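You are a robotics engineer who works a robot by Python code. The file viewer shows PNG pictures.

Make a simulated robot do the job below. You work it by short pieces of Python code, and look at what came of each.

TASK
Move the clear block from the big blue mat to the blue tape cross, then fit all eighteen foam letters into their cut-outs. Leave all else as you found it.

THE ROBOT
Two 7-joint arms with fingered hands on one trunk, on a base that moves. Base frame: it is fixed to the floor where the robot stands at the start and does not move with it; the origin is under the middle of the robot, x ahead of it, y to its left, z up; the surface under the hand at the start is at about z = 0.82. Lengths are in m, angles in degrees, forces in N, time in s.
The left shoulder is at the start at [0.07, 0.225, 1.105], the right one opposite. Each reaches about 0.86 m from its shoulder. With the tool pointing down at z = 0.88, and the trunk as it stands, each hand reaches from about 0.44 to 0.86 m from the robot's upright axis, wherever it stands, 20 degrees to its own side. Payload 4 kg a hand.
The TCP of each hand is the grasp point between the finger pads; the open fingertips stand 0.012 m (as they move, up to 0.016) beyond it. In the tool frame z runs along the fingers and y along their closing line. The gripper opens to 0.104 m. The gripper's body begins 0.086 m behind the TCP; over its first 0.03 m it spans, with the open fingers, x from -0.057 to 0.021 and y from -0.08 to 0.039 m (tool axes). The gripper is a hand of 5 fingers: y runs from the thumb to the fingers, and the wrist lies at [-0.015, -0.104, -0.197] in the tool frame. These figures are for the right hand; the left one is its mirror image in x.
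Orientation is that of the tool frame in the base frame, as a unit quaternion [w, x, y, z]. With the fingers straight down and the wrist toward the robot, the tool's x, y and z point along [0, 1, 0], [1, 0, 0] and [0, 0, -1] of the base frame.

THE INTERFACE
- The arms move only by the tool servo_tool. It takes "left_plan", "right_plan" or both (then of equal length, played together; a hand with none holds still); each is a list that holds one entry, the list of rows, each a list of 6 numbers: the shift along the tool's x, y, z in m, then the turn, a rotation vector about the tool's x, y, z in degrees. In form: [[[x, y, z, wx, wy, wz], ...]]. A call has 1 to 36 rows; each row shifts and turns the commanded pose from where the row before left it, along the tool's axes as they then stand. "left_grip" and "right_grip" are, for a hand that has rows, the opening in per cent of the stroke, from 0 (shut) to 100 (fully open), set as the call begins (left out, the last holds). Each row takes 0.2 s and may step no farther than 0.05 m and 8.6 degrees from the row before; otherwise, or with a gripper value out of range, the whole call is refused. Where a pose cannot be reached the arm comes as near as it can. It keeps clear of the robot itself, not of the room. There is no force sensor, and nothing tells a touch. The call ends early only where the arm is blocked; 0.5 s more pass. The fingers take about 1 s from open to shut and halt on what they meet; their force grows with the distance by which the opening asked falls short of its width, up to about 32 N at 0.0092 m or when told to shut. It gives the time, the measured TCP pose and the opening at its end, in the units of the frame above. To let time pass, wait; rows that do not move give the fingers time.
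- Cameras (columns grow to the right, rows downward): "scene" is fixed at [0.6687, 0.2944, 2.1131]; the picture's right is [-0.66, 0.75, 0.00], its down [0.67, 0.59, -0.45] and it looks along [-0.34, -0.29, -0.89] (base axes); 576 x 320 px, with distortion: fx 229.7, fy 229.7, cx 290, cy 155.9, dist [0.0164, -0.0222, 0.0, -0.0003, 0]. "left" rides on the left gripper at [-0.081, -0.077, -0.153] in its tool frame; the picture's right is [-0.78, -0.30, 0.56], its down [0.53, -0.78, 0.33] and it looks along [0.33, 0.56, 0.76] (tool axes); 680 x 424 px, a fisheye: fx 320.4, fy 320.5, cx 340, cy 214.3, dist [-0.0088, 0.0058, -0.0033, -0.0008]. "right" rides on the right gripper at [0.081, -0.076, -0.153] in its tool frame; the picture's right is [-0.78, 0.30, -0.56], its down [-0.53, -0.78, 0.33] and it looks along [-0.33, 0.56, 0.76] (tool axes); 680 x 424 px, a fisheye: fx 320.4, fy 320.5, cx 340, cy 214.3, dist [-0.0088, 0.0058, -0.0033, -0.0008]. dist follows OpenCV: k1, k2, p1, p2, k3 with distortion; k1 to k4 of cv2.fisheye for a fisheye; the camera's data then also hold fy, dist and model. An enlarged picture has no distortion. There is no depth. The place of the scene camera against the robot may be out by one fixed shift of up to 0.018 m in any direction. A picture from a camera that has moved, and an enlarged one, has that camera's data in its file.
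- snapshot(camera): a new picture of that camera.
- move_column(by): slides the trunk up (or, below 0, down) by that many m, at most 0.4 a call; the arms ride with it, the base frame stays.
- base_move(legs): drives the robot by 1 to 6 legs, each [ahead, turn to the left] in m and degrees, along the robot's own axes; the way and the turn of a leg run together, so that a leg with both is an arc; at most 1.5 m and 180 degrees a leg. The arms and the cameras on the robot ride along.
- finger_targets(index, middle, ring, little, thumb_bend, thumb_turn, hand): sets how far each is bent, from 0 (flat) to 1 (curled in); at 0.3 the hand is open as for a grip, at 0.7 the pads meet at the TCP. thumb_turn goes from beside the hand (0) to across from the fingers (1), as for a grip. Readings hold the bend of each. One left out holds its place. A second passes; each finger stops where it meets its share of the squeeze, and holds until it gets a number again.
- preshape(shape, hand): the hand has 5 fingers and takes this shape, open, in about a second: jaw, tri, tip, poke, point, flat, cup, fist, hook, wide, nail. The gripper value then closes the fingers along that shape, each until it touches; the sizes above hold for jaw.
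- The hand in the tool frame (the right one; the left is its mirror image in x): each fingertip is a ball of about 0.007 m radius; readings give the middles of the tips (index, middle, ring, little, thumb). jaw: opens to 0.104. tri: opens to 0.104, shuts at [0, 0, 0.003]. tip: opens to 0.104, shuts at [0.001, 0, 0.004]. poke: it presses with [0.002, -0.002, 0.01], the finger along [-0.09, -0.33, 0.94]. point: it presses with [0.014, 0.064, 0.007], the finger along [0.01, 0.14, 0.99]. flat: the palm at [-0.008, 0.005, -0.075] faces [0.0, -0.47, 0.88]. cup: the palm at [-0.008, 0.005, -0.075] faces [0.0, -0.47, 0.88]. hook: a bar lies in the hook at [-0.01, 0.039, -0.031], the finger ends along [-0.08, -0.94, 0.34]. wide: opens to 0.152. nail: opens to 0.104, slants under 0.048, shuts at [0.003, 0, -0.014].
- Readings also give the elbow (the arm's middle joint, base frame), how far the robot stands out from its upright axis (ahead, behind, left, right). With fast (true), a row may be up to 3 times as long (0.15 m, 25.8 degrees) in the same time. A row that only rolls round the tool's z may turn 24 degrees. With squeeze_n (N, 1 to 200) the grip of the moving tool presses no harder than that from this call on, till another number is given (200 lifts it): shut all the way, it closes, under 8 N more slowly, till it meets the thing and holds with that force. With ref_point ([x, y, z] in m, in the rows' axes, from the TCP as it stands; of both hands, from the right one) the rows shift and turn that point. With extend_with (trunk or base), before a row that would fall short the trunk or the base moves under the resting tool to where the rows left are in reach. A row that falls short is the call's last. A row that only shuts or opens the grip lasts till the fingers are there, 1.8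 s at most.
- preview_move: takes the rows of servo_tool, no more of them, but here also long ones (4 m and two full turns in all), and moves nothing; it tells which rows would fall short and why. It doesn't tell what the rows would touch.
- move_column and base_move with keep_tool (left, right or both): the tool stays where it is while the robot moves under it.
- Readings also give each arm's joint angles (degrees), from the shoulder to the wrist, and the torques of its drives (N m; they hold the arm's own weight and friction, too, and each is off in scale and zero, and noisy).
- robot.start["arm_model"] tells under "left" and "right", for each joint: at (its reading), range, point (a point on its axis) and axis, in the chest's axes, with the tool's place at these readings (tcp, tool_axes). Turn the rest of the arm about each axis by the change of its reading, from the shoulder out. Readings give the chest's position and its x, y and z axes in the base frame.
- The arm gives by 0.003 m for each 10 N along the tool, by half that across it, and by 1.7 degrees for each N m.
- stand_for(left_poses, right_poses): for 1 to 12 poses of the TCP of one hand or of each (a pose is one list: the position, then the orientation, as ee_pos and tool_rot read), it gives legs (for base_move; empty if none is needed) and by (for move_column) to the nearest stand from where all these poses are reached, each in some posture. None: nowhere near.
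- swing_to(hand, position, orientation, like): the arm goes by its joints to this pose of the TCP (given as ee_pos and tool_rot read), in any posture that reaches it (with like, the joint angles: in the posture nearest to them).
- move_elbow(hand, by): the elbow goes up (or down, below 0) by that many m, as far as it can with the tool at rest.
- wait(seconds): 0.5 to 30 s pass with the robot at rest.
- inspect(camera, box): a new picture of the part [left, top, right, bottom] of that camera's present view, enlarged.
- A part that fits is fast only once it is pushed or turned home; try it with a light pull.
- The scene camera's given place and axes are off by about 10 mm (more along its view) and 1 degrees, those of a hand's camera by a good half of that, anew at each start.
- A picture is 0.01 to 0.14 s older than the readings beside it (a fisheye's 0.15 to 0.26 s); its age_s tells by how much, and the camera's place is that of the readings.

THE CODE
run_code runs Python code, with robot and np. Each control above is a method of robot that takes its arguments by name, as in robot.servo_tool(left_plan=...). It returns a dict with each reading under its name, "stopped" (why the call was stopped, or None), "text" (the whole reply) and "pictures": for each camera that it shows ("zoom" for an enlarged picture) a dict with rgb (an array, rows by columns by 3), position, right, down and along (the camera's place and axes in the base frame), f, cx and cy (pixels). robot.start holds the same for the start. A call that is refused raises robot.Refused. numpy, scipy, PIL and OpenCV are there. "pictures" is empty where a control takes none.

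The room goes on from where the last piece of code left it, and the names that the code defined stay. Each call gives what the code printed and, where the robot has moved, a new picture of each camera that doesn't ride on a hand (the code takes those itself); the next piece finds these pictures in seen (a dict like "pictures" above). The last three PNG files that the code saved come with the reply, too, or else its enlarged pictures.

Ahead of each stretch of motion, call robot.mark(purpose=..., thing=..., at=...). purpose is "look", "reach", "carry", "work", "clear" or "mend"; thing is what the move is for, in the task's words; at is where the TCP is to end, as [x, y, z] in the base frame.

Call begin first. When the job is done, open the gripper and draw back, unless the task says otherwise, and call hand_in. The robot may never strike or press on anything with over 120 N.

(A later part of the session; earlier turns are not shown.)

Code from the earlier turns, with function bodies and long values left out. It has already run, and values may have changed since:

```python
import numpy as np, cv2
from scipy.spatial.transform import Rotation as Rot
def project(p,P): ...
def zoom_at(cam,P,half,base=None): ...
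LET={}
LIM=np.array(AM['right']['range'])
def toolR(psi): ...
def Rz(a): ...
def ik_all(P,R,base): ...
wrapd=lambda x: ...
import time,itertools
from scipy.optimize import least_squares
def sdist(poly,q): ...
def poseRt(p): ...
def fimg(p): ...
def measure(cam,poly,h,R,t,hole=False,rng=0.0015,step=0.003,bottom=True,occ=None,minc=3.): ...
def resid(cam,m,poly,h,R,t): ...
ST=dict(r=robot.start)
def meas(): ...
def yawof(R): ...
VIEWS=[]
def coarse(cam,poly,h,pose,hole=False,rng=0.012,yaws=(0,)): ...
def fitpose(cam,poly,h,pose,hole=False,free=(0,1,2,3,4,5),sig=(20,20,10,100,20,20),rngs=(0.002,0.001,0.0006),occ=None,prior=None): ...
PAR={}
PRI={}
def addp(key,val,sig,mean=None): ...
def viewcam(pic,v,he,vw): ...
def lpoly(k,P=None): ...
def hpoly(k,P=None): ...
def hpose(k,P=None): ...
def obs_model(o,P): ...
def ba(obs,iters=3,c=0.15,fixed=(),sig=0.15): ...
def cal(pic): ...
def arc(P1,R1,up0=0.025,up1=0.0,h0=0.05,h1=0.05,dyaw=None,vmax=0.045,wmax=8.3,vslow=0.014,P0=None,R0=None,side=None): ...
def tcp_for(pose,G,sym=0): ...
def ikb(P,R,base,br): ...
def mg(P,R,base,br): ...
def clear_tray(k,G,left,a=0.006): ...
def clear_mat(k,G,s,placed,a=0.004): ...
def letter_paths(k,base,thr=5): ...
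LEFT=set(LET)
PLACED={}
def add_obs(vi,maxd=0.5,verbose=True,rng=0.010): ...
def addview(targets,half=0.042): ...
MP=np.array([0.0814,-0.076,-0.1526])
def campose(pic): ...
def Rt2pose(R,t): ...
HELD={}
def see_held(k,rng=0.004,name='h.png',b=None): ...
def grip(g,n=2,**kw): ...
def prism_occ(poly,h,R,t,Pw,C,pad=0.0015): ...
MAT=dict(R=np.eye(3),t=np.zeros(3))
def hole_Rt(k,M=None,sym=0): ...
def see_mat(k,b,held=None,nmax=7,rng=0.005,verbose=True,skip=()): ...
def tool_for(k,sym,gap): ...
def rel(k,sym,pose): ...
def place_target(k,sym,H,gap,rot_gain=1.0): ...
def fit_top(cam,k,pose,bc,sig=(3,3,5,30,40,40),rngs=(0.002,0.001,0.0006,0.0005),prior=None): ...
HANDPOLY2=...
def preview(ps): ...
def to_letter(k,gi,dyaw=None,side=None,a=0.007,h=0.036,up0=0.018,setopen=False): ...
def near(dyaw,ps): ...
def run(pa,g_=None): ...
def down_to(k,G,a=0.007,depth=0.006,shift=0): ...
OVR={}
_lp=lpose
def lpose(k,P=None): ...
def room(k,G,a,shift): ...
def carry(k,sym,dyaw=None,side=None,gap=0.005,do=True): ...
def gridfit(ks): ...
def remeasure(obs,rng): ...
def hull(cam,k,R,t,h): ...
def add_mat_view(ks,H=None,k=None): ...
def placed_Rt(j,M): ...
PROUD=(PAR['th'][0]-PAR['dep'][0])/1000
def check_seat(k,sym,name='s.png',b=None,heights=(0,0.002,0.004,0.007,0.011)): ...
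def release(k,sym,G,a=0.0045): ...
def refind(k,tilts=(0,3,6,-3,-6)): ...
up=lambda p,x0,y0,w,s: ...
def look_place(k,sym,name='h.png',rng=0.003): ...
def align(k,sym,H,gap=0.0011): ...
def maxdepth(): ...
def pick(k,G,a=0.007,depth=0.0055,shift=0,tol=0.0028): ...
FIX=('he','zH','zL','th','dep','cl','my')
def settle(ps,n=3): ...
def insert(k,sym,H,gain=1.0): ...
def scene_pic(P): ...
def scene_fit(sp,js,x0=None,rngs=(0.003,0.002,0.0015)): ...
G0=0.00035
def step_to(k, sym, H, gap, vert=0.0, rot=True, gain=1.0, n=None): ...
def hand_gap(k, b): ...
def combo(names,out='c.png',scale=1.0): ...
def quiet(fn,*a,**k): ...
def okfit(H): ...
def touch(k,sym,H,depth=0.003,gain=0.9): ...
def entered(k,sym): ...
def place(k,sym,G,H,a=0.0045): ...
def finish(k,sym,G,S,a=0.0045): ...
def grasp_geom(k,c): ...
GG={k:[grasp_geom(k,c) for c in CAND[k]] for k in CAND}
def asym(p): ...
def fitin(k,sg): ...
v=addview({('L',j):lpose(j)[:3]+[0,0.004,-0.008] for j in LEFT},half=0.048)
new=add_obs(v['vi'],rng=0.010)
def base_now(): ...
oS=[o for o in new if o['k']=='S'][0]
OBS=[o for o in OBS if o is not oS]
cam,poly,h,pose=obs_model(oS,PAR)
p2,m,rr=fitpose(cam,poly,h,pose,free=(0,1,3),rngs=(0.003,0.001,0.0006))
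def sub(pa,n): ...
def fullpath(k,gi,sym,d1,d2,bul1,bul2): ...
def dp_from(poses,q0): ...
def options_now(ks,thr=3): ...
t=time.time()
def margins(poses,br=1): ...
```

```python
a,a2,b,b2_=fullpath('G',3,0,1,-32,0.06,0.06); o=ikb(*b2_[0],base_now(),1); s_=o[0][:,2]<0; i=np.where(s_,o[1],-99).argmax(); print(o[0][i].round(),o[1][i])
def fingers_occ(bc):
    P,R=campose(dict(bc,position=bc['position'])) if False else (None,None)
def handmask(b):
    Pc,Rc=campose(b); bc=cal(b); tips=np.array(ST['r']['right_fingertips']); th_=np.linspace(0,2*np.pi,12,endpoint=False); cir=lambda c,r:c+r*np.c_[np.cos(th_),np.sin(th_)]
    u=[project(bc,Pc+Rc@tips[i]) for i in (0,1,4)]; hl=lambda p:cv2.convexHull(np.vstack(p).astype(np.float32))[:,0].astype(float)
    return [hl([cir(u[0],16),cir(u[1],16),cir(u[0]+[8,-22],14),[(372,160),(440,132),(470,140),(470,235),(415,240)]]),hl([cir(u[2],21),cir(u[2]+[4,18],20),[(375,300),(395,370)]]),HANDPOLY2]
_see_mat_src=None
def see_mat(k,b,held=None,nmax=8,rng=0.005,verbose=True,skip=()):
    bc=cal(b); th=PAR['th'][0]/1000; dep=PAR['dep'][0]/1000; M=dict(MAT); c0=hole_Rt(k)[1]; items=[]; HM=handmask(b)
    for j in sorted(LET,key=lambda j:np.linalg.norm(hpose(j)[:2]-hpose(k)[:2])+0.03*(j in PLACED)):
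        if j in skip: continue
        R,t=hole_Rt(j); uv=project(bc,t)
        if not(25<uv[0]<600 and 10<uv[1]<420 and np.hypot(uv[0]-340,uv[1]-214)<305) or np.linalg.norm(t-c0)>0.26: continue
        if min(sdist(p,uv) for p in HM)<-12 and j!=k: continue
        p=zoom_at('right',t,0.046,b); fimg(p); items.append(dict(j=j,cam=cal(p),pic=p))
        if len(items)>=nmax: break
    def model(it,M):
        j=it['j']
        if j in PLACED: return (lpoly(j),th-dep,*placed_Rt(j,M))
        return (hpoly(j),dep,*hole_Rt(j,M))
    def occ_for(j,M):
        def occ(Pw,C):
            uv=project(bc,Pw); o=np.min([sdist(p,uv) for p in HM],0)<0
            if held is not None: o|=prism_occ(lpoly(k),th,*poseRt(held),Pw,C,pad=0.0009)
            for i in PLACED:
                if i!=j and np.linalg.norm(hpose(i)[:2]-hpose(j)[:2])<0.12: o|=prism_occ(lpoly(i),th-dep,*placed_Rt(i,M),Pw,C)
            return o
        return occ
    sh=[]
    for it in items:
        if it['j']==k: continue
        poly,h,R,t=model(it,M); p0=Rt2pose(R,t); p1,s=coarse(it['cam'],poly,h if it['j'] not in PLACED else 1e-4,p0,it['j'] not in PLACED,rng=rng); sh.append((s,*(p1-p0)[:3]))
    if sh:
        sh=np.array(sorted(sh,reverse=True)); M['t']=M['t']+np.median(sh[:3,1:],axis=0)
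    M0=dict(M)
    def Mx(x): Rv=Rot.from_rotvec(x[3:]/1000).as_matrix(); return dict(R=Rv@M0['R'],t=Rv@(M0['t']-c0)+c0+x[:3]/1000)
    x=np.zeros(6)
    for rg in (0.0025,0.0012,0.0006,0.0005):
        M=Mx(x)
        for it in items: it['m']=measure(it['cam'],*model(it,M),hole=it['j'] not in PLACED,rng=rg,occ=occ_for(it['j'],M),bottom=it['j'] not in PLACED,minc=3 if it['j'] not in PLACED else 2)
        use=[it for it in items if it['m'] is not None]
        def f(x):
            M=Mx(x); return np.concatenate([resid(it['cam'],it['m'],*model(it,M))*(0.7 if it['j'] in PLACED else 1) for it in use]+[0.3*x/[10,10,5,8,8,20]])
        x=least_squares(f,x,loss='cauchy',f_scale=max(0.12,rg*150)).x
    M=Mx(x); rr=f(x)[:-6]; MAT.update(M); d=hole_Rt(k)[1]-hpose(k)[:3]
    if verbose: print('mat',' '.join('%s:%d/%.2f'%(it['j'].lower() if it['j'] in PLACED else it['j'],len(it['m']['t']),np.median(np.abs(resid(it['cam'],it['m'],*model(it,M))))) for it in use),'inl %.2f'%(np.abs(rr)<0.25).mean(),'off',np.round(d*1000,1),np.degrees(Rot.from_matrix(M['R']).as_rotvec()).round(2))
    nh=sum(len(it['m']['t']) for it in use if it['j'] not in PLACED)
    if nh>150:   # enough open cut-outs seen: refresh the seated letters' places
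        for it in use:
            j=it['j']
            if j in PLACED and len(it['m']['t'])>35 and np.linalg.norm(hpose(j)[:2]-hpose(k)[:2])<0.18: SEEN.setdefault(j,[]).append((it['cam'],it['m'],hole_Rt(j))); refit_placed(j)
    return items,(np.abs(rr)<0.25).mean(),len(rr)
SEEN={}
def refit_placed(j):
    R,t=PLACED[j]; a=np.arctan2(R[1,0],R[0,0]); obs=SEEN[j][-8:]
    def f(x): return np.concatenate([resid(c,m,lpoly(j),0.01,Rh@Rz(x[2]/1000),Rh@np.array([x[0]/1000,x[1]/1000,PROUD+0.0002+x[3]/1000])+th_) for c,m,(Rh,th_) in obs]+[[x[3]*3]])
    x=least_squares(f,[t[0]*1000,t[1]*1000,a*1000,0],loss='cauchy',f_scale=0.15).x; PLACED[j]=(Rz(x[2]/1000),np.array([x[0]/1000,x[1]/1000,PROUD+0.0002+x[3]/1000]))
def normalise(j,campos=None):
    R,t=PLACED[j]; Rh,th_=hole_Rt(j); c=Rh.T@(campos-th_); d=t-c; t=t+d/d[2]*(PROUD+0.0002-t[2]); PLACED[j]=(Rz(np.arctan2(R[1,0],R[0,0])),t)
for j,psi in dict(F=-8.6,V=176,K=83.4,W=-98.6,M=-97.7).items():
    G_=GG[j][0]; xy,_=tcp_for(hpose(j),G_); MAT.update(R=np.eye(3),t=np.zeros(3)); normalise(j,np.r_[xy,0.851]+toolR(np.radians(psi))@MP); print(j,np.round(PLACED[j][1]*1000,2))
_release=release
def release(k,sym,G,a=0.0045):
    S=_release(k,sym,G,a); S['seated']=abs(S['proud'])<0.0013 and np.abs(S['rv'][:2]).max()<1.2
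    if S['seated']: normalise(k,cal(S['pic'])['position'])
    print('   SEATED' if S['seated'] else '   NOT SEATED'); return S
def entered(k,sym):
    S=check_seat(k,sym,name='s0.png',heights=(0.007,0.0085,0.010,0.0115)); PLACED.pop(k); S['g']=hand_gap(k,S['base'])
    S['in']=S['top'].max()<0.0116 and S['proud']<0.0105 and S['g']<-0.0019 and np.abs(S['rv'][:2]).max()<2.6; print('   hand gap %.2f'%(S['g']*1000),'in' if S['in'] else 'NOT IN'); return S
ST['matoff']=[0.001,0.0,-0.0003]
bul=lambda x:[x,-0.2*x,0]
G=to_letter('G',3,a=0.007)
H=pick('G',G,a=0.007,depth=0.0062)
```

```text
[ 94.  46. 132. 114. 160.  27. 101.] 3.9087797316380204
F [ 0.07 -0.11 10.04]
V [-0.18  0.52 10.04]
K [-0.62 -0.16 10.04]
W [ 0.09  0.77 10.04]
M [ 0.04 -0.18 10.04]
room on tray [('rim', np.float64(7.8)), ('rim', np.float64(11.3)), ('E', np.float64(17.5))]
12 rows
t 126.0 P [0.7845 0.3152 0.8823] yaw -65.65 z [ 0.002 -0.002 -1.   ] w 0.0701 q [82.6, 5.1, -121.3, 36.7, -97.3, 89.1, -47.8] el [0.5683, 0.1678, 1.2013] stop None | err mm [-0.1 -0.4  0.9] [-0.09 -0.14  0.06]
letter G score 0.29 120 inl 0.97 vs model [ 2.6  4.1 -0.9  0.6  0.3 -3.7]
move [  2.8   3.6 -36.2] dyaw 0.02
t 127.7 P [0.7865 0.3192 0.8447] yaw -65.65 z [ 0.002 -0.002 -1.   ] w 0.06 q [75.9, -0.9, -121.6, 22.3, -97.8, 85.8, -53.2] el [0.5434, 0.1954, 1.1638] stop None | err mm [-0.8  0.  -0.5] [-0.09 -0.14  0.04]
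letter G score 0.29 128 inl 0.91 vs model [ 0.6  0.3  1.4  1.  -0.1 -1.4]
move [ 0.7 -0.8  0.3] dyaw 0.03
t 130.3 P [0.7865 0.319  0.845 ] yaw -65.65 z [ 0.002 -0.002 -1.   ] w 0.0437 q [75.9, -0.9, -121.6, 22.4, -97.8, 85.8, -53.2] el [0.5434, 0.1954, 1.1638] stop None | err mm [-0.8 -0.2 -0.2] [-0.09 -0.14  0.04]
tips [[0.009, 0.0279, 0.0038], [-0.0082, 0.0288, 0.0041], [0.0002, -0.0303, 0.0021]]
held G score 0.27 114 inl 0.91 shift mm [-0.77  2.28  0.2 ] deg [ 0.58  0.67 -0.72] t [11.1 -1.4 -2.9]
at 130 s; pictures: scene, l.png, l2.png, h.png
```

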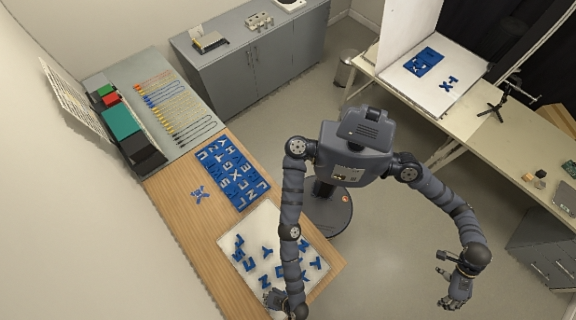

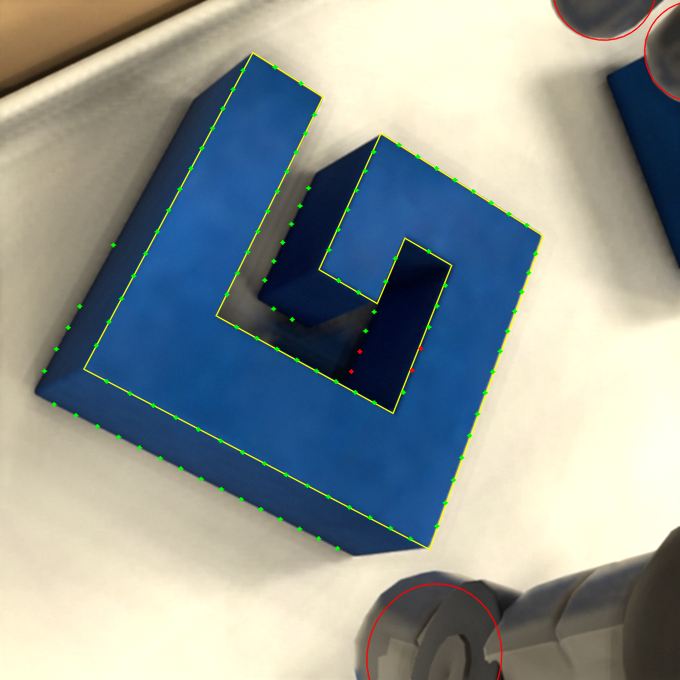

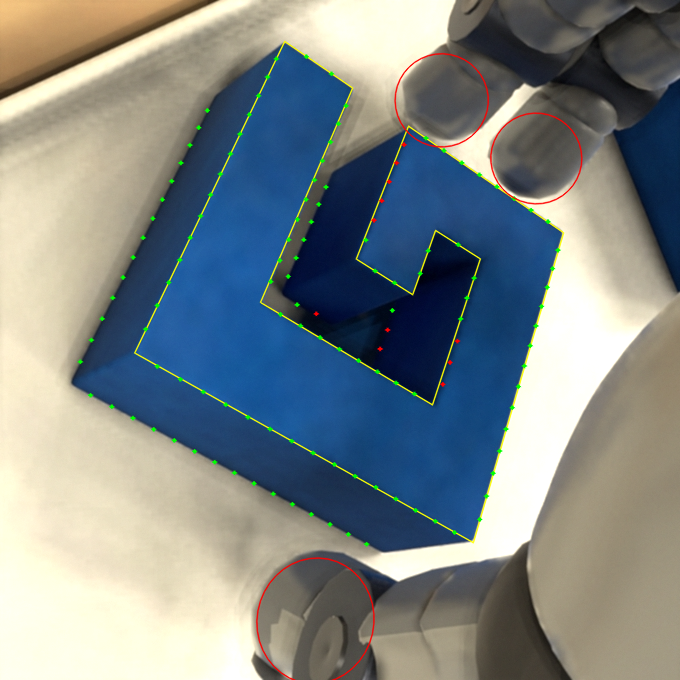

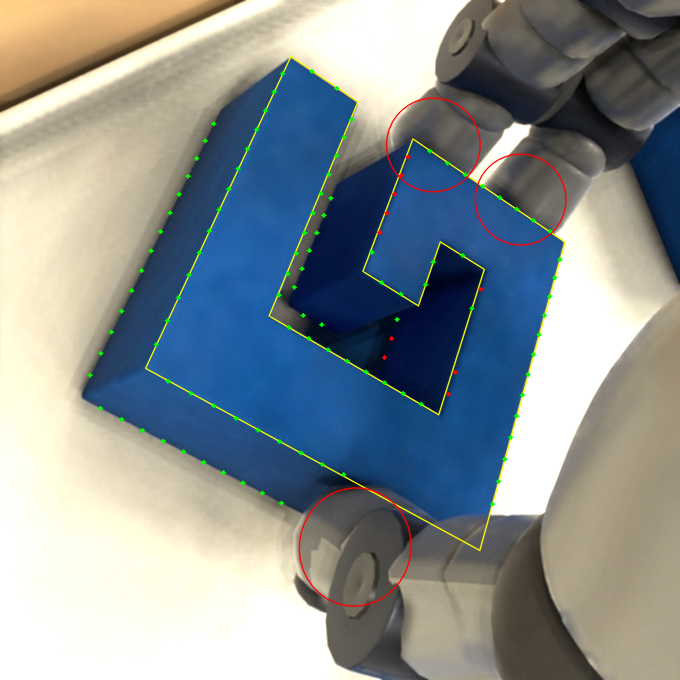

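```python
def refine_shape(k,H):
    global OBS
    v=dict(cam='right',pics={('L',k):H['pic']},r=dict(ST['r'])); VIEWS.append(v); vi=len(VIEWS)-1
    # place the view so that the letter's model pose matches the fit
    Rl,tl=poseRt(_lp(k)); Rf,tf=poseRt(H['pose']); Rv=Rl@Rf.T; T=np.array(v['r']['right_ee_pos'])
    x=np.r_[(tl-T-Rv@(tf-T))*1000,Rot.from_matrix(Rv).as_rotvec()*1000]; addp(('vw',vi),x,[20,20,20,50,50,50])
    o=dict(vi=vi,kind='L',k=k,pic=H['pic']); HM=handmask(H['base']); bc=viewcam(H['base'],v,PAR['he','right'],PAR['vw',vi])
    occ=lambda Pw,C:np.min([sdist(p,project(bc,Pw)) for p in HM],0)<0
    old=lpoly(k).copy(); fixed=FIX+tuple(('vw',i) for i in range(vi))+('Hp',)
    for rg in (0.0009,0.0006):
        cam,poly,h,pose=obs_model(o,PAR); o['m']=measure(cam,poly,h,*poseRt(pose),rng=rg,occ=occ,step=0.002)
        ba([q for q in OBS if q['k']==k]+[o],2,c=0.15,fixed=fixed)
    print('   outline change %.2f'%(np.abs(lpoly(k)-old).max()*1000),np.round(np.ptp(lpoly(k),axis=0)*1000,2))
refine_shape('G',H); H=see_held('G',name='l.png')
H=carry('G',0,dyaw=-32,side=bul(0.06),gap=0.0065)
```

```text
n 706 med 0.031 inl 0.975 step 0.18
n 707 med 0.031 inl 0.976 step 0.03
   outline change 0.11 [47.35 50.71]
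held G score 0.28 116 inl 0.94 shift mm [-0.1  -0.01  0.06] deg [ 0.03  0.66 -0.69] t [11.  -1.4 -3. ]
24 rows every row is in reach
t 135.4 P [ 0.4518 -0.3698  0.8635] yaw -98.48 z [-0.021 -0.008 -1.   ] w 0.0419 q [76.3, 129.5, -126.7, 115.4, -139.2, 68.9, -41.7] el [0.2522, -0.3168, 1.2864] stop None | err mm [0.3 0.  0.2] [-0.17  0.36 -0.03]
[[0.0081, 0.0281, 0.0042], [-0.0086, 0.0287, 0.0041], [-0.0003, -0.0313, 0.0033]]
held G score 0.26 116 inl 1.00 shift mm [ 0.02  0.08 -1.15] deg [-0.97 -0.76  2.12] t [11.  -1.5 -1.8]
mat G:18/0.08 X:112/0.07 T:69/0.06 w:90/0.08 S:116/0.03 f:60/0.05 Z:89/0.06 U:94/0.03 inl 0.98 off [ 1.5 -1.6 -2.1] [ 0.02 -0.14  0.11]
   bottom vs cut-out: du -2.63 dv -0.44 gap 5.32 (3.9..6.7) rot [-2.13 -1.09 -1.09] free -2.21
at 135 s; pictures: scene, l.png, h.png, r.png
```

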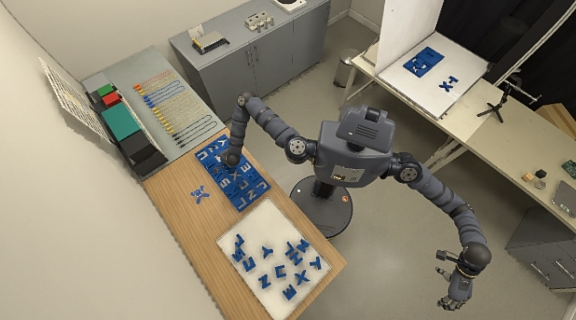

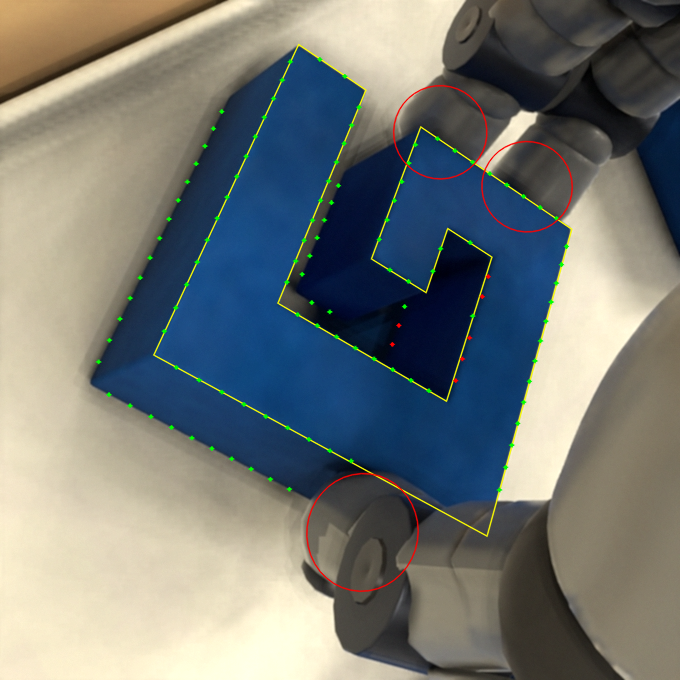

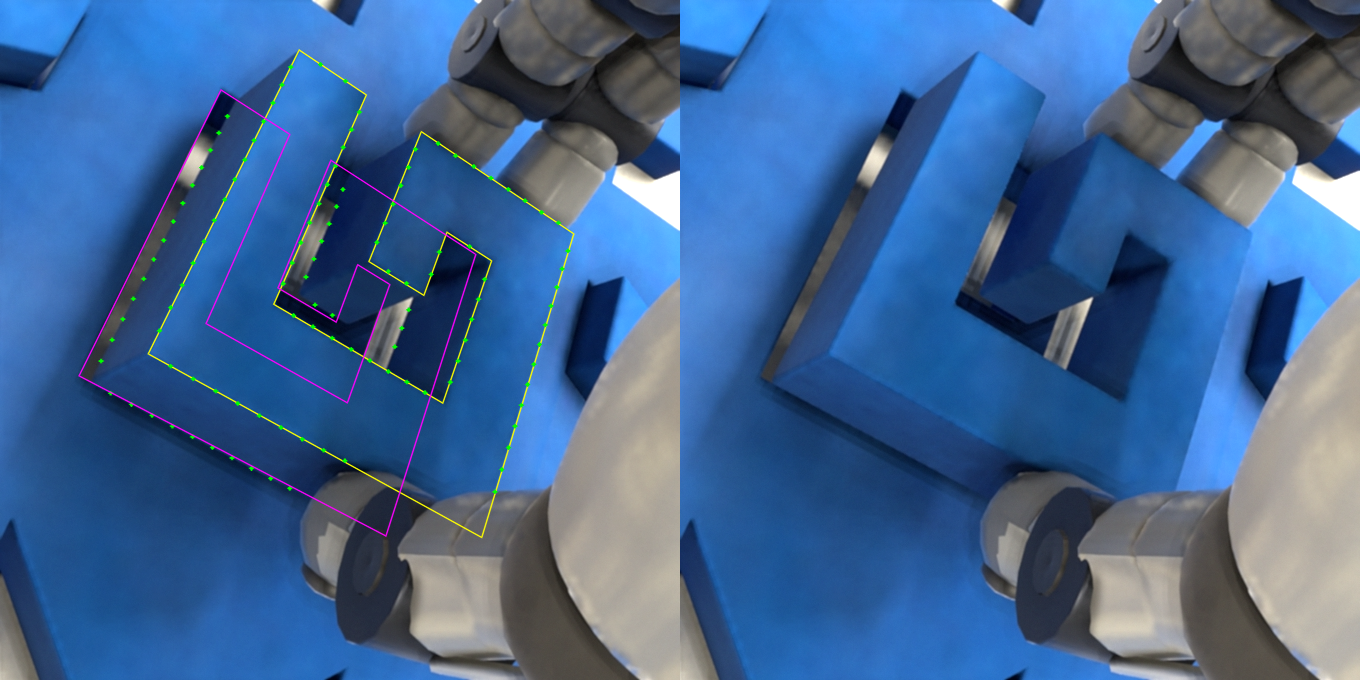

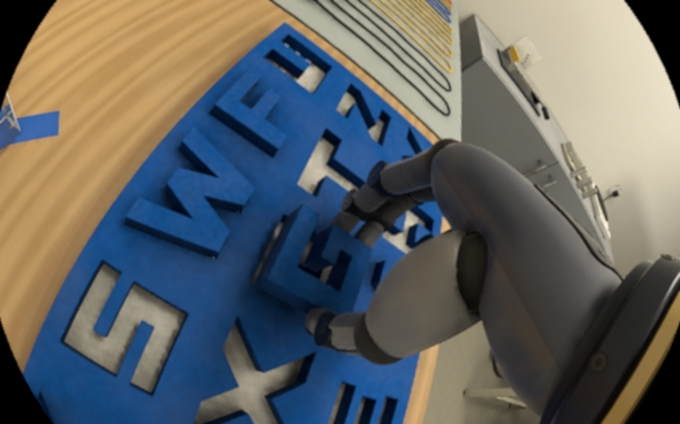

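```python
H,S=place('G',0,G,H)
```

```text
move [-0.68 -3.14 -3.29] [ 0.8  -2.25  1.09]
t 136.7 P [ 0.4516 -0.373   0.8614] yaw -97.22 z [ 0.021  0.011 -1.   ] w 0.0419 q [76.4, 131.3, -127.7, 115.2, -141.4, 64.7, -41.8] el [0.2401, -0.3176, 1.2882] stop None | err mm [ 0.8 -0.   1.4] [0.13 0.24 0.15]
held G score 0.27 118 inl 0.99 shift mm [-0.29  0.31  0.4 ] deg [ 2.07  0.71 -0.72] t [10.6 -1.7 -2. ]
mat G:23/0.08 X:113/0.06 T:66/0.07 w:90/0.06 S:92/0.04 f:60/0.05 Z:90/0.06 U:86/0.03 inl 0.97 off [-0.7 -1.8 -0.8] [ 0.07 -0.06  0.09]
   bottom vs cut-out: du -0.24 dv 0.01 gap 2.68 (2.1..3.2) rot [0.59 0.71 2.37] free -0.33
   move [-0.05  0.18 -0.73] [ 0.    0.   -2.37]
t 137.8 P [ 0.4516 -0.3732  0.8589] yaw -99.52 z [ 0.023  0.008 -1.   ] w 0.0421 q [77.0, 130.6, -127.7, 114.8, -140.0, 66.1, -40.5] el [0.2449, -0.3176, 1.2852] stop None | err mm [ 0.8 -0.4 -0.4] [0.04 0.14 0.21]
held G score 0.27 119 inl 1.00 shift mm [ 0.67 -0.39  0.4 ] deg [-0.87  0.64 -1.58] t [11.3 -1.3 -2.2]
mat G:10/0.04 X:108/0.04 T:68/0.08 w:90/0.05 S:103/0.04 f:60/0.03 Z:89/0.04 U:101/0.03 inl 0.99 off [-1.3 -0.9  0.2] [ 0.05 -0.04  0.01]
   bottom vs cut-out: du -0.47 dv 1.87 gap 1.70 (0.7..2.7) rot [ 1.44  0.8  -0.81] free -1.46
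not lined up
at 138 s; pictures: scene, h.png
```

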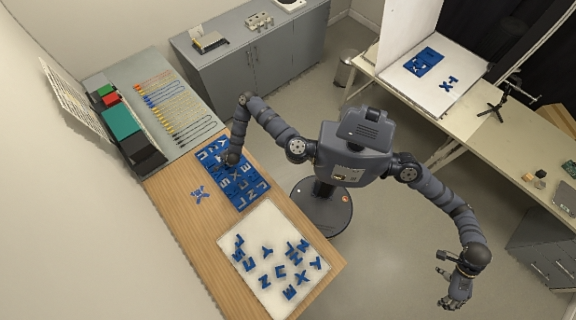

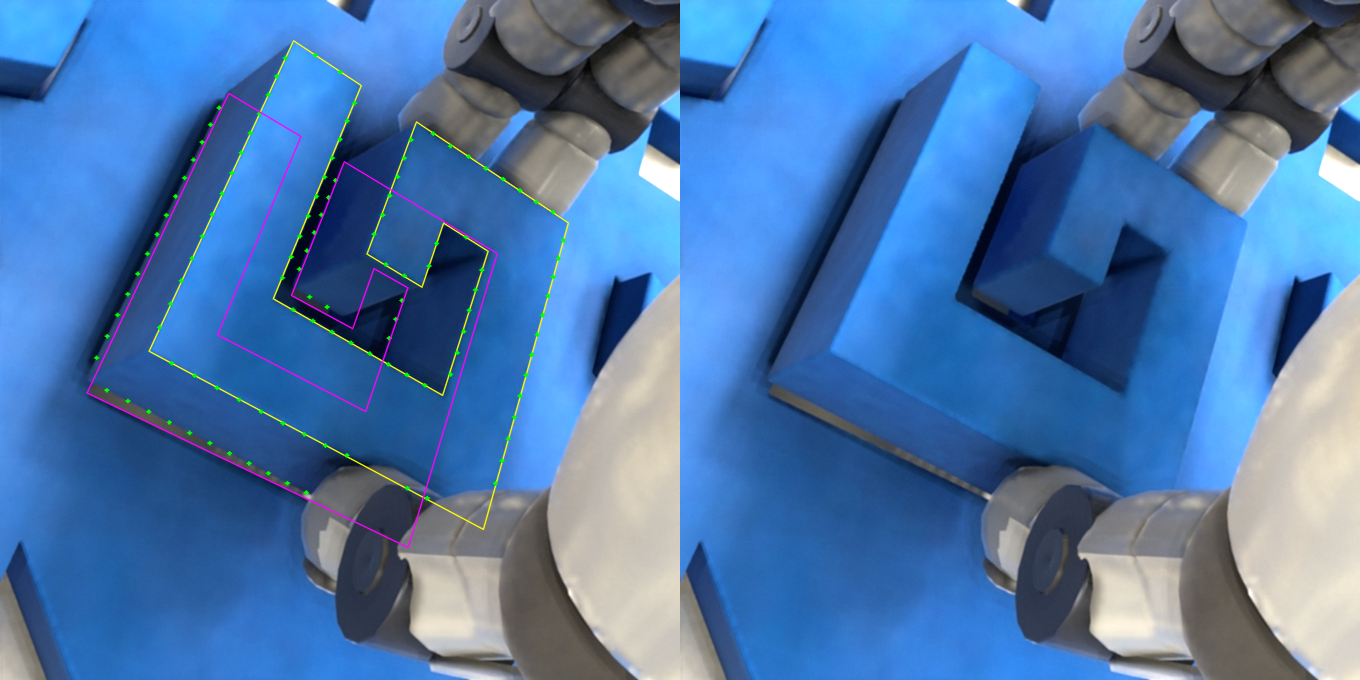

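```python
def inhand(): return np.round(HELD['t']*1000,2),np.round(np.degrees(Rot.from_matrix(HELD['R']@Rref.T).as_rotvec()),2)
Rref=HELD['R'].copy(); print(inhand(),ST['r']['right_bend'])
for i in range(3):
    r=robot.wait(seconds=0.6); ST['r']=r; H=look_place('G',0); print('>>',r['right_bend'],r['right_width'],inhand())
```

```text
(array([11.16, -1.2 , -2.04]), array([0., 0., 0.])) [0.54, 0.54, 1.0, 1.0, 0.54, 1.0]
held G score 0.27 118 inl 0.99 shift mm [0.12 0.14 0.31] deg [ 0.    0.64 -1.59] t [11.3 -1.4 -2.3]
mat G:11/0.02 X:108/0.05 T:68/0.07 w:90/0.04 S:103/0.04 f:60/0.02 Z:92/0.06 U:101/0.04 inl 0.98 off [-1.4 -0.9  0.2] [ 0.06 -0.09  0.  ]
   bottom vs cut-out: du -0.36 dv 1.78 gap 1.83 (0.9..2.8) rot [ 1.4   0.79 -0.81] free -1.37
>> [0.54, 0.54, 1.0, 1.0, 0.54, 1.0] 0.0421 (array([11.18, -1.26, -2.15]), array([ 0.01,  0.02, -0.  ]))
held G score 0.27 118 inl 1.00 shift mm [0.1  0.08 0.2 ] deg [-0.01  0.64 -1.59] t [11.3 -1.4 -2.3]
mat G:11/0.02 X:108/0.05 T:68/0.07 w:90/0.04 S:103/0.04 f:60/0.02 Z:93/0.06 U:101/0.03 inl 0.98 off [-1.3 -0.8  0.2] [ 0.06 -0.1   0.  ]
   bottom vs cut-out: du -0.32 dv 1.79 gap 1.82 (0.9..2.8) rot [ 1.4   0.79 -0.83] free -1.39
>> [0.54, 0.54, 1.0, 1.0, 0.54, 1.0] 0.0421 (array([11.18, -1.26, -2.15]), array([0.01, 0.01, 0.  ]))
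held G score 0.27 118 inl 0.99 shift mm [0.1  0.08 0.19] deg [-0.    0.64 -1.59] t [11.3 -1.4 -2.3]
mat G:11/0.05 X:108/0.05 T:68/0.07 w:90/0.04 S:103/0.04 f:60/0.02 Z:90/0.06 U:101/0.04 inl 0.98 off [-1.4 -0.8  0.2] [ 0.06 -0.09  0.  ]
   bottom vs cut-out: du -0.35 dv 1.81 gap 1.80 (0.9..2.8) rot [ 1.39  0.79 -0.82] free -1.40
>> [0.54, 0.54, 1.0, 1.0, 0.54, 1.0] 0.0421 (array([11.17, -1.26, -2.14]), array([0.01, 0.01, 0.  ]))
at 140 s; pictures: scene, h.png
```

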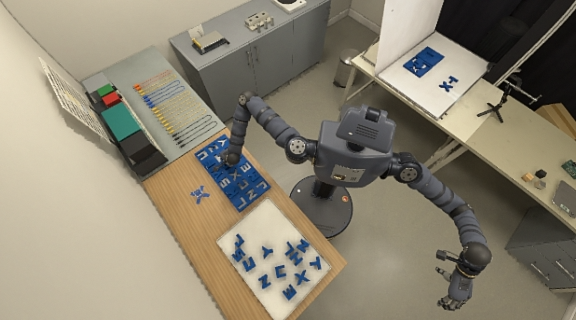

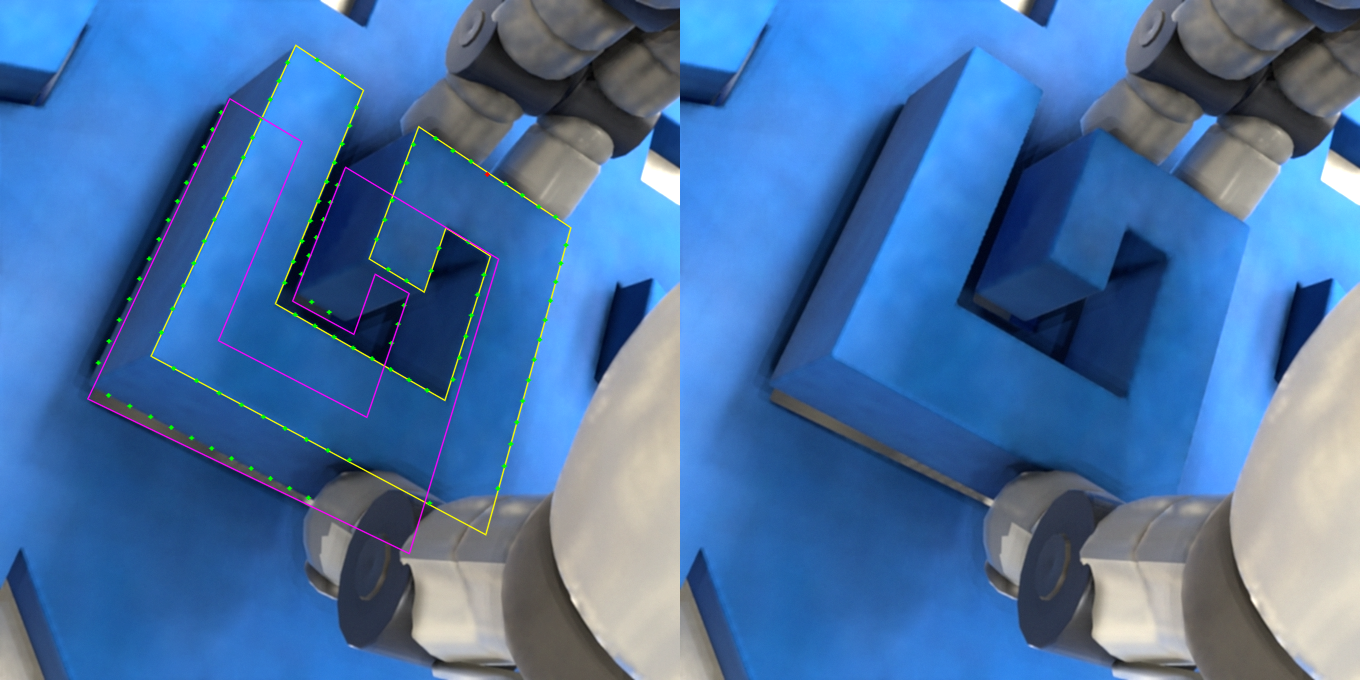

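```python
def place2(k,sym,G,H,a=0.0045,tries=3):
    for i in range(tries):
        if not okfit(H): print('poor fit'); return H,None
        r_=H['rel']
        if r_['free']>0.00005 or (r_['free']>-0.0001 and i>0): break
        tilt=np.abs(r_['rv'][:2]).max(); lev=tilt>1.3; spread=0 if lev else (r_['zmax']-r_['zmin'])/2
        step_to(k,sym,H,max(0.0009+spread,min(0.0016,r_['c'][2]-G0-0.0005)),vert=0.0,rot=lev,gain=0.9); H=look_place(k,sym)
    else:
        if not okfit(H) or H['rel']['free']<-0.0001: print('not lined up'); return H,None
    S=touch(k,sym,H)
    if S['in']: S=finish(k,sym,G,S,a)
    return H,S
def place(k,sym,G,H,a=0.0045):
    if not okfit(H): print('poor fit'); return H,None
    step_to(k,sym,H,0.0022,vert=0.003,rot=np.abs(H['rel']['rv'][:2]).max()>0.9); H=look_place(k,sym)
    return place2(k,sym,G,H,a,tries=2)
H,S=place2('G',0,G,H,tries=2)
```

```text
move [-1.21 -0.06 -0.21] [-0.6   1.49  0.82]
t 140.8 P [ 0.4495 -0.3728  0.8596] yaw -99.18 z [ 0.     0.002 -1.   ] w 0.0433 q [76.5, 129.9, -127.7, 114.8, -139.8, 67.0, -40.7] el [0.2483, -0.3165, 1.2848] stop None | err mm [-0.   0.1  0.5] [ 0.28 -0.05 -0.26]
held G score 0.27 118 inl 0.98 shift mm [ 0.47 -0.03  0.13] deg [-1.83  0.19  0.73] t [11.6 -1.3 -2.3]
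mat G:29/0.04 X:108/0.06 T:69/0.09 w:90/0.06 S:115/0.07 f:60/0.04 Z:89/0.06 U:90/0.03 inl 0.97 off [-0.1 -1.   0.1] [ 0.03 -0.09 -0.02]
   bottom vs cut-out: du -0.11 dv -0.81 gap 1.31 (0.9..1.7) rot [-0.84  0.03 -2.15] free -0.87
   move [ 0.69 -0.58  0.32] [0.   0.   2.15]
t 141.9 P [ 0.4499 -0.373   0.8604] yaw -96.88 z [-0.002 -0.002 -1.   ] w 0.0427 q [75.8, 130.1, -127.6, 115.0, -140.9, 65.7, -41.8] el [0.2468, -0.3203, 1.2884] stop None | err mm [-0.3  0.4  1. ] [ 0.05  0.09 -0.11]
held G score 0.27 119 inl 1.00 shift mm [-0.61  0.49  0.1 ] deg [ 1.78 -0.07  0.27] t [10.9 -1.6 -2.2]
mat G:26/0.10 X:109/0.06 T:64/0.08 w:90/0.05 S:116/0.04 f:60/0.04 Z:89/0.05 U:90/0.03 inl 0.98 off [ 0.4 -0.9  0. ] [ 0.11 -0.09  0.11]
   bottom vs cut-out: du -0.07 dv 0.03 gap 1.98 (1.7..2.2) rot [-0.34 -0.21  1.7 ] free 0.01
   move [-0.03  0.24 -4.63] [ 0.   0.  -1.7]
t 143.2 P [ 0.4508 -0.3722  0.8553] yaw -98.49 z [-0.002  0.    -1.   ] w 0.0428 q [76.5, 129.2, -128.7, 114.3, -140.5, 66.2, -40.2] el [0.2525, -0.3162, 1.2881] stop None | err mm [0.6 1.  0.5] [ 0.17  0.08 -0.02]
mat X:107/0.05 T:67/0.08 w:90/0.05 S:116/0.06 f:60/0.02 Z:87/0.04 U:90/0.03 inl 0.98 off [-0.5 -2.4 -0.4] [ 0.05 -0.   -0.04]
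   seat G du -0.32 dv -0.52 proud 8.12 (8.0..8.2) rot [-0.11 -0.15  0.09] 128 inl 0.98
   hand gap -3.71 in
t 144.0 P [ 0.4507 -0.3728  0.8519] yaw -98.49 z [ 0. -0. -1.] w 0.0428 q [76.7, 128.9, -129.3, 114.0, -140.7, 65.9, -39.9] el [0.2526, -0.3188, 1.2885] stop None | err mm [0.5 0.4 0.8] [ 0.16 -0.04 -0.02]
t 145.9 P [ 0.4506 -0.3726  0.852 ] yaw -98.49 z [ 0. -0. -1.] w 0.0587 q [76.7, 128.9, -129.3, 114.0, -140.7, 65.9, -39.9] el [0.2526, -0.3188, 1.2885] stop None | err mm [0.4 0.6 0.9] [ 0.16 -0.04 -0.02]
tips [[0.009, 0.0362, 0.0043], [-0.0088, 0.0359, 0.0043], [-0.0005, -0.0377, 0.0028]]
mat X:101/0.06 T:63/0.09 w:90/0.03 S:115/0.04 f:60/0.03 Z:90/0.05 U:90/0.04 inl 0.98 off [-0.9 -2.5  0.1] [ 0.09 -0.01 -0.04]
   seat G du 0.32 dv -0.64 proud -0.17 (-0.4..0.1) rot [ 0.24 -0.3   0.15] 137 inl 1.00
   SEATED
at 146 s; pictures: scene, h.png, s0.png, s.png
```

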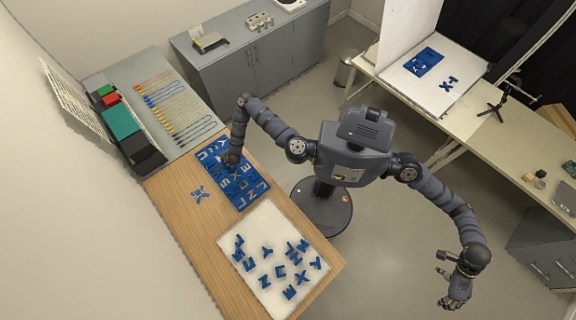

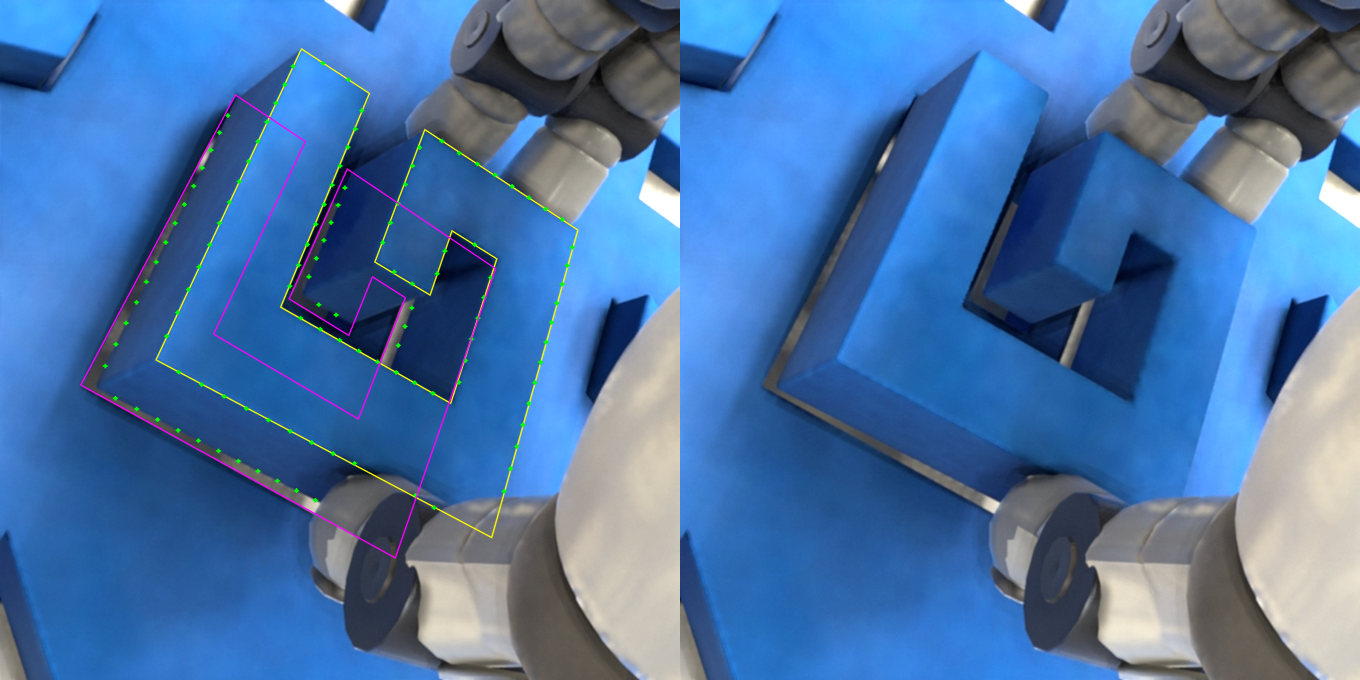

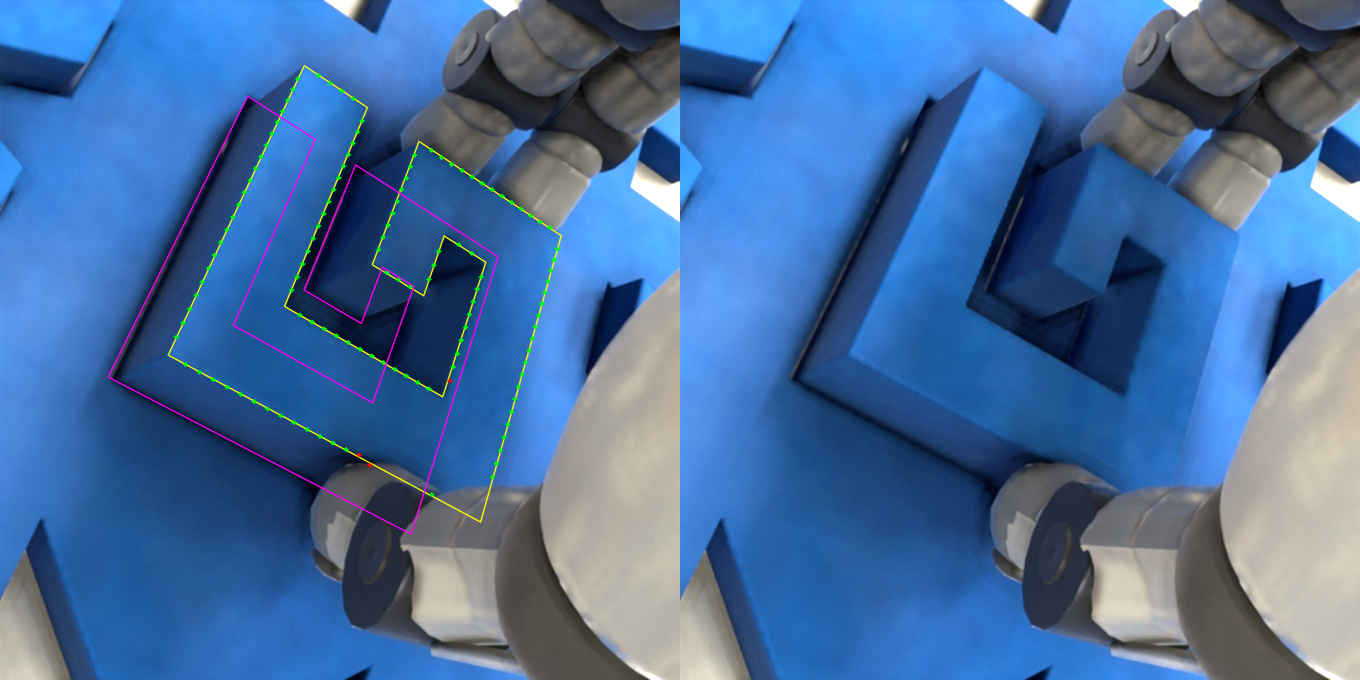

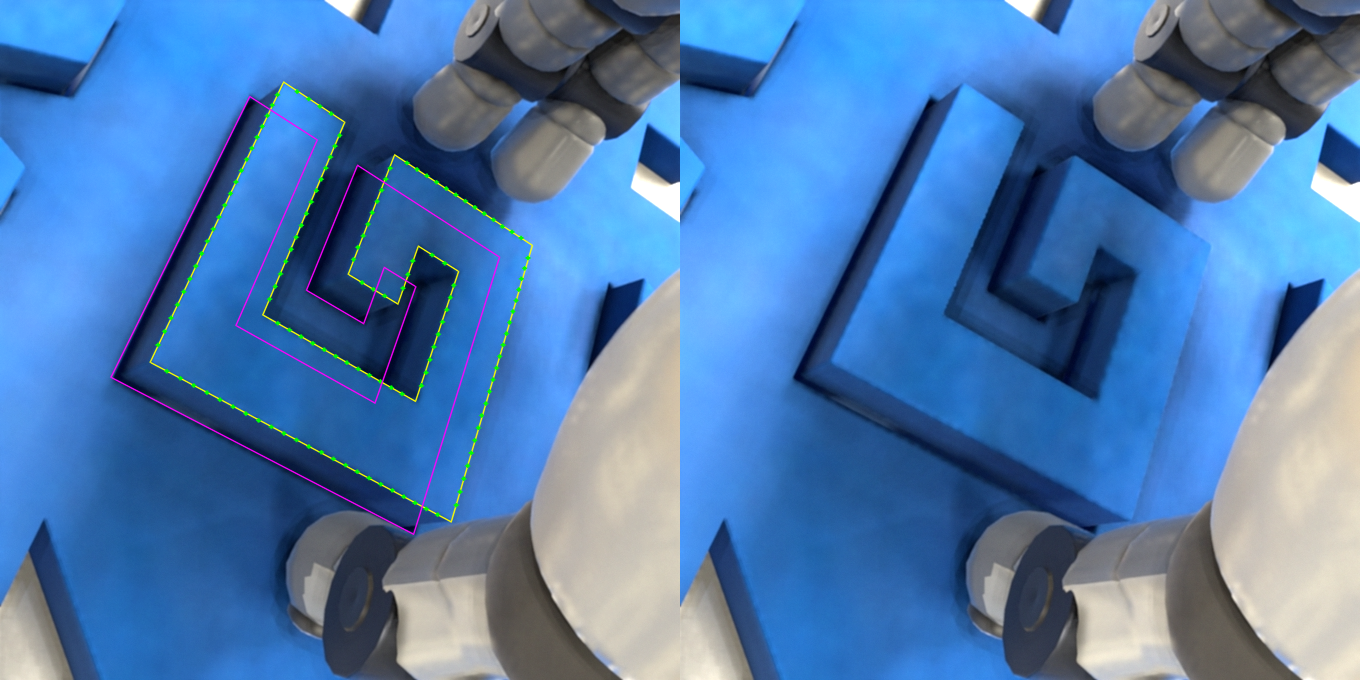

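```python
O=options_now('ULYST')
```

```text
at 146 s; pictures: none, as the robot has not moved
```

```python
def ikb(P,R,base,br):
    o=ik_all(P,R,base)
    if o is None: return None
    Q,el,wr=o; Q=Q.copy()
    if br<0: Q[:,4]=wrapd(Q[:,4]+180);Q[:,5]*=-1;Q[:,6]=wrapd(Q[:,6]+180)
    Q2=Q.copy(); Q2[:,0]=(Q[:,0]+180+120)%360-120; Q2[:,1]=180-Q[:,1]; Q2[:,2]=wrapd(Q[:,2]+180)
    Q=np.vstack([Q,Q2]); el=np.vstack([el,el])
    m=np.minimum(Q-LIM[:,0],LIM[:,1]-Q); m[:,3]=np.minimum(Q[:,3]-15,144-Q[:,3]); m=m.min(1)
    m=np.minimum(m,(el[:,2]-0.93)*500); m=np.minimum(m,np.abs(Q[:,5])); keep=m>-8
    if not keep.any(): return None
    return Q[keep],m[keep],el[keep]
def options_now(ks,thr=3,usedp=True):
    out=[]; y0=yawof(ST['R']); q0=ST['r']['right_joint angles']; base=base_now(); br=np.sign(q0[5])
    for k in ks:
        for gi,G in enumerate(GG[k]):
            xy,ps=tcp_for(lpose(k),G); m1=mg([*xy,0.845],toolR(ps),base,br)
            if m1<thr: continue
            if min([c for c,j in clear_tray(k,G,LEFT,0.005) if j!='rim']+[1])<-0.001: continue
            for s in ([0,180] if k in 'SZNHX' else [0]):
                xy2,ps2=tcp_for(hpose(k),G,s); m2=mg([*xy2,0.85],toolR(ps2),base,br)
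                if m2<thr: continue
                e1=wrapd(np.degrees(ps-y0)); e2=wrapd(np.degrees(ps2-ps))
                for d1 in [e1]+([e1-360*np.sign(e1)] if abs(e1)>130 else []):
                    for d2 in [e2]+([e2-360*np.sign(e2)] if abs(e2)>140 else []):
                        for b1,b2 in ((0,0),(0.06,0.06),(0.12,0.12)):
                            a,a2,b,b2_=fullpath(k,gi,s,d1,d2,b1,b2)
                            t=preview(sub(a,16)+a2+sub(b,18)+b2_); ok='every row' in t
                            if ok:
                                m=dp_from(a+a2+b+b2_,q0)
                                print(k,gi,'g',G['cand'][0],'sym',s,'d1',round(d1),'d2',round(d2),'bul',b1,'ends',round(m1),round(m2),'path',round(m),'mat room %.1f'%(clear_mat(k,G,s,PLACED)[0][0]*1000)); out.append((k,gi,s,d1,d2,b1,m)); break
    return out
t=time.time(); O=options_now(sorted(LEFT)); print(time.time()-t)
```

```text
C 0 g 90 sym 0 d1 -28 d2 119 bul 0.06 ends 20 16 path 0 mat room 2.1
C 1 g 270 sym 0 d1 -208 d2 119 bul 0 ends 26 41 path 5 mat room 2.5
C 2 g 180 sym 0 d1 62 d2 119 bul 0 ends 28 36 path -99 mat room 35.3
E 2 g 180 sym 0 d1 -180 d2 0 bul 0 ends 30 41 path 17 mat room 4.4
J 0 g 180 sym 0 d1 94 d2 87 bul 0 ends 8 20 path -99 mat room 4.2
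L 2 g 90 sym 0 d1 87 d2 4 bul 0.06 ends 20 12 path 3 mat room 31.0
L 3 g 270 sym 0 d1 -93 d2 4 bul 0 ends 44 43 path 16 mat room 33.2
S 0 g 90 sym 0 d1 95 d2 -4 bul 0 ends 15 35 path 12 mat room 31.6
S 0 g 90 sym 180 d1 95 d2 -184 bul 0 ends 15 44 path 13 mat room 38.5
S 1 g 270 sym 0 d1 -85 d2 -4 bul 0 ends 21 44 path 14 mat room 38.4
S 1 g 270 sym 180 d1 -85 d2 176 bul 0 ends 21 35 path 8 mat room 31.6
S 1 g 270 sym 180 d1 -85 d2 -184 bul 0 ends 21 35 path 14 mat room 31.6
T 0 g 90 sym 0 d1 -123 d2 -147 bul 0 ends 55 38 path 8 mat room 1.6
T 0 g 90 sym 0 d1 -123 d2 213 bul 0 ends 55 38 path -99 mat room 1.6
T 1 g 270 sym 0 d1 57 d2 -147 bul 0.06 ends 23 46 path 6 mat room 4.1
T 2 g 0 sym 0 d1 147 d2 -147 bul 0.12 ends 8 27 path 5 mat room 23.2
T 3 g 180 sym 0 d1 -33 d2 -147 bul 0 ends 24 22 path 7 mat room 24.7
U 0 g 0 sym 0 d1 -99 d2 100 bul 0 ends 22 27 path 14 mat room 12.3
X 0 g 0 sym 0 d1 68 d2 -67 bul 0 ends 27 21 path -1 mat room 11.3
X 0 g 0 sym 180 d1 68 d2 113 bul 0.06 ends 27 40 path -99 mat room 17.0
X 1 g 180 sym 0 d1 -112 d2 -67 bul 0 ends 45 40 path 17 mat room 17.5
X 1 g 180 sym 180 d1 -112 d2 113 bul 0 ends 45 21 path 14 mat room 11.4
X 2 g 90 sym 0 d1 158 d2 -67 bul 0.06 ends 23 29 path -99 mat room 39.9
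X 2 g 90 sym 0 d1 -202 d2 -67 bul 0 ends 23 29 path -3 mat room 39.9
X 2 g 90 sym 180 d1 -202 d2 113 bul 0 ends 23 41 path 1 mat room 34.3
X 3 g 270 sym 0 d1 -22 d2 -67 bul 0 ends 18 41 path 8 mat room 34.5
X 3 g 270 sym 180 d1 -22 d2 113 bul 0.06 ends 18 29 path -99 mat room 39.8
Y 0 g 270 sym 0 d1 -119 d2 30 bul 0 ends 49 29 path 12 mat room 118.4
Z 0 g 90 sym 0 d1 -11 d2 102 bul 0 ends 16 41 path -99 mat room 53.5
Z 0 g 90 sym 180 d1 -11 d2 -78 bul 0 ends 16 12 path 12 mat room 59.2
Z 1 g 270 sym 0 d1 -191 d2 102 bul 0 ends 29 12 path 12 mat room 59.2
Z 1 g 270 sym 180 d1 -191 d2 -78 bul 0 ends 29 41 path 18 mat room 53.5
45.145376443862915
at 146 s; pictures: scene
```

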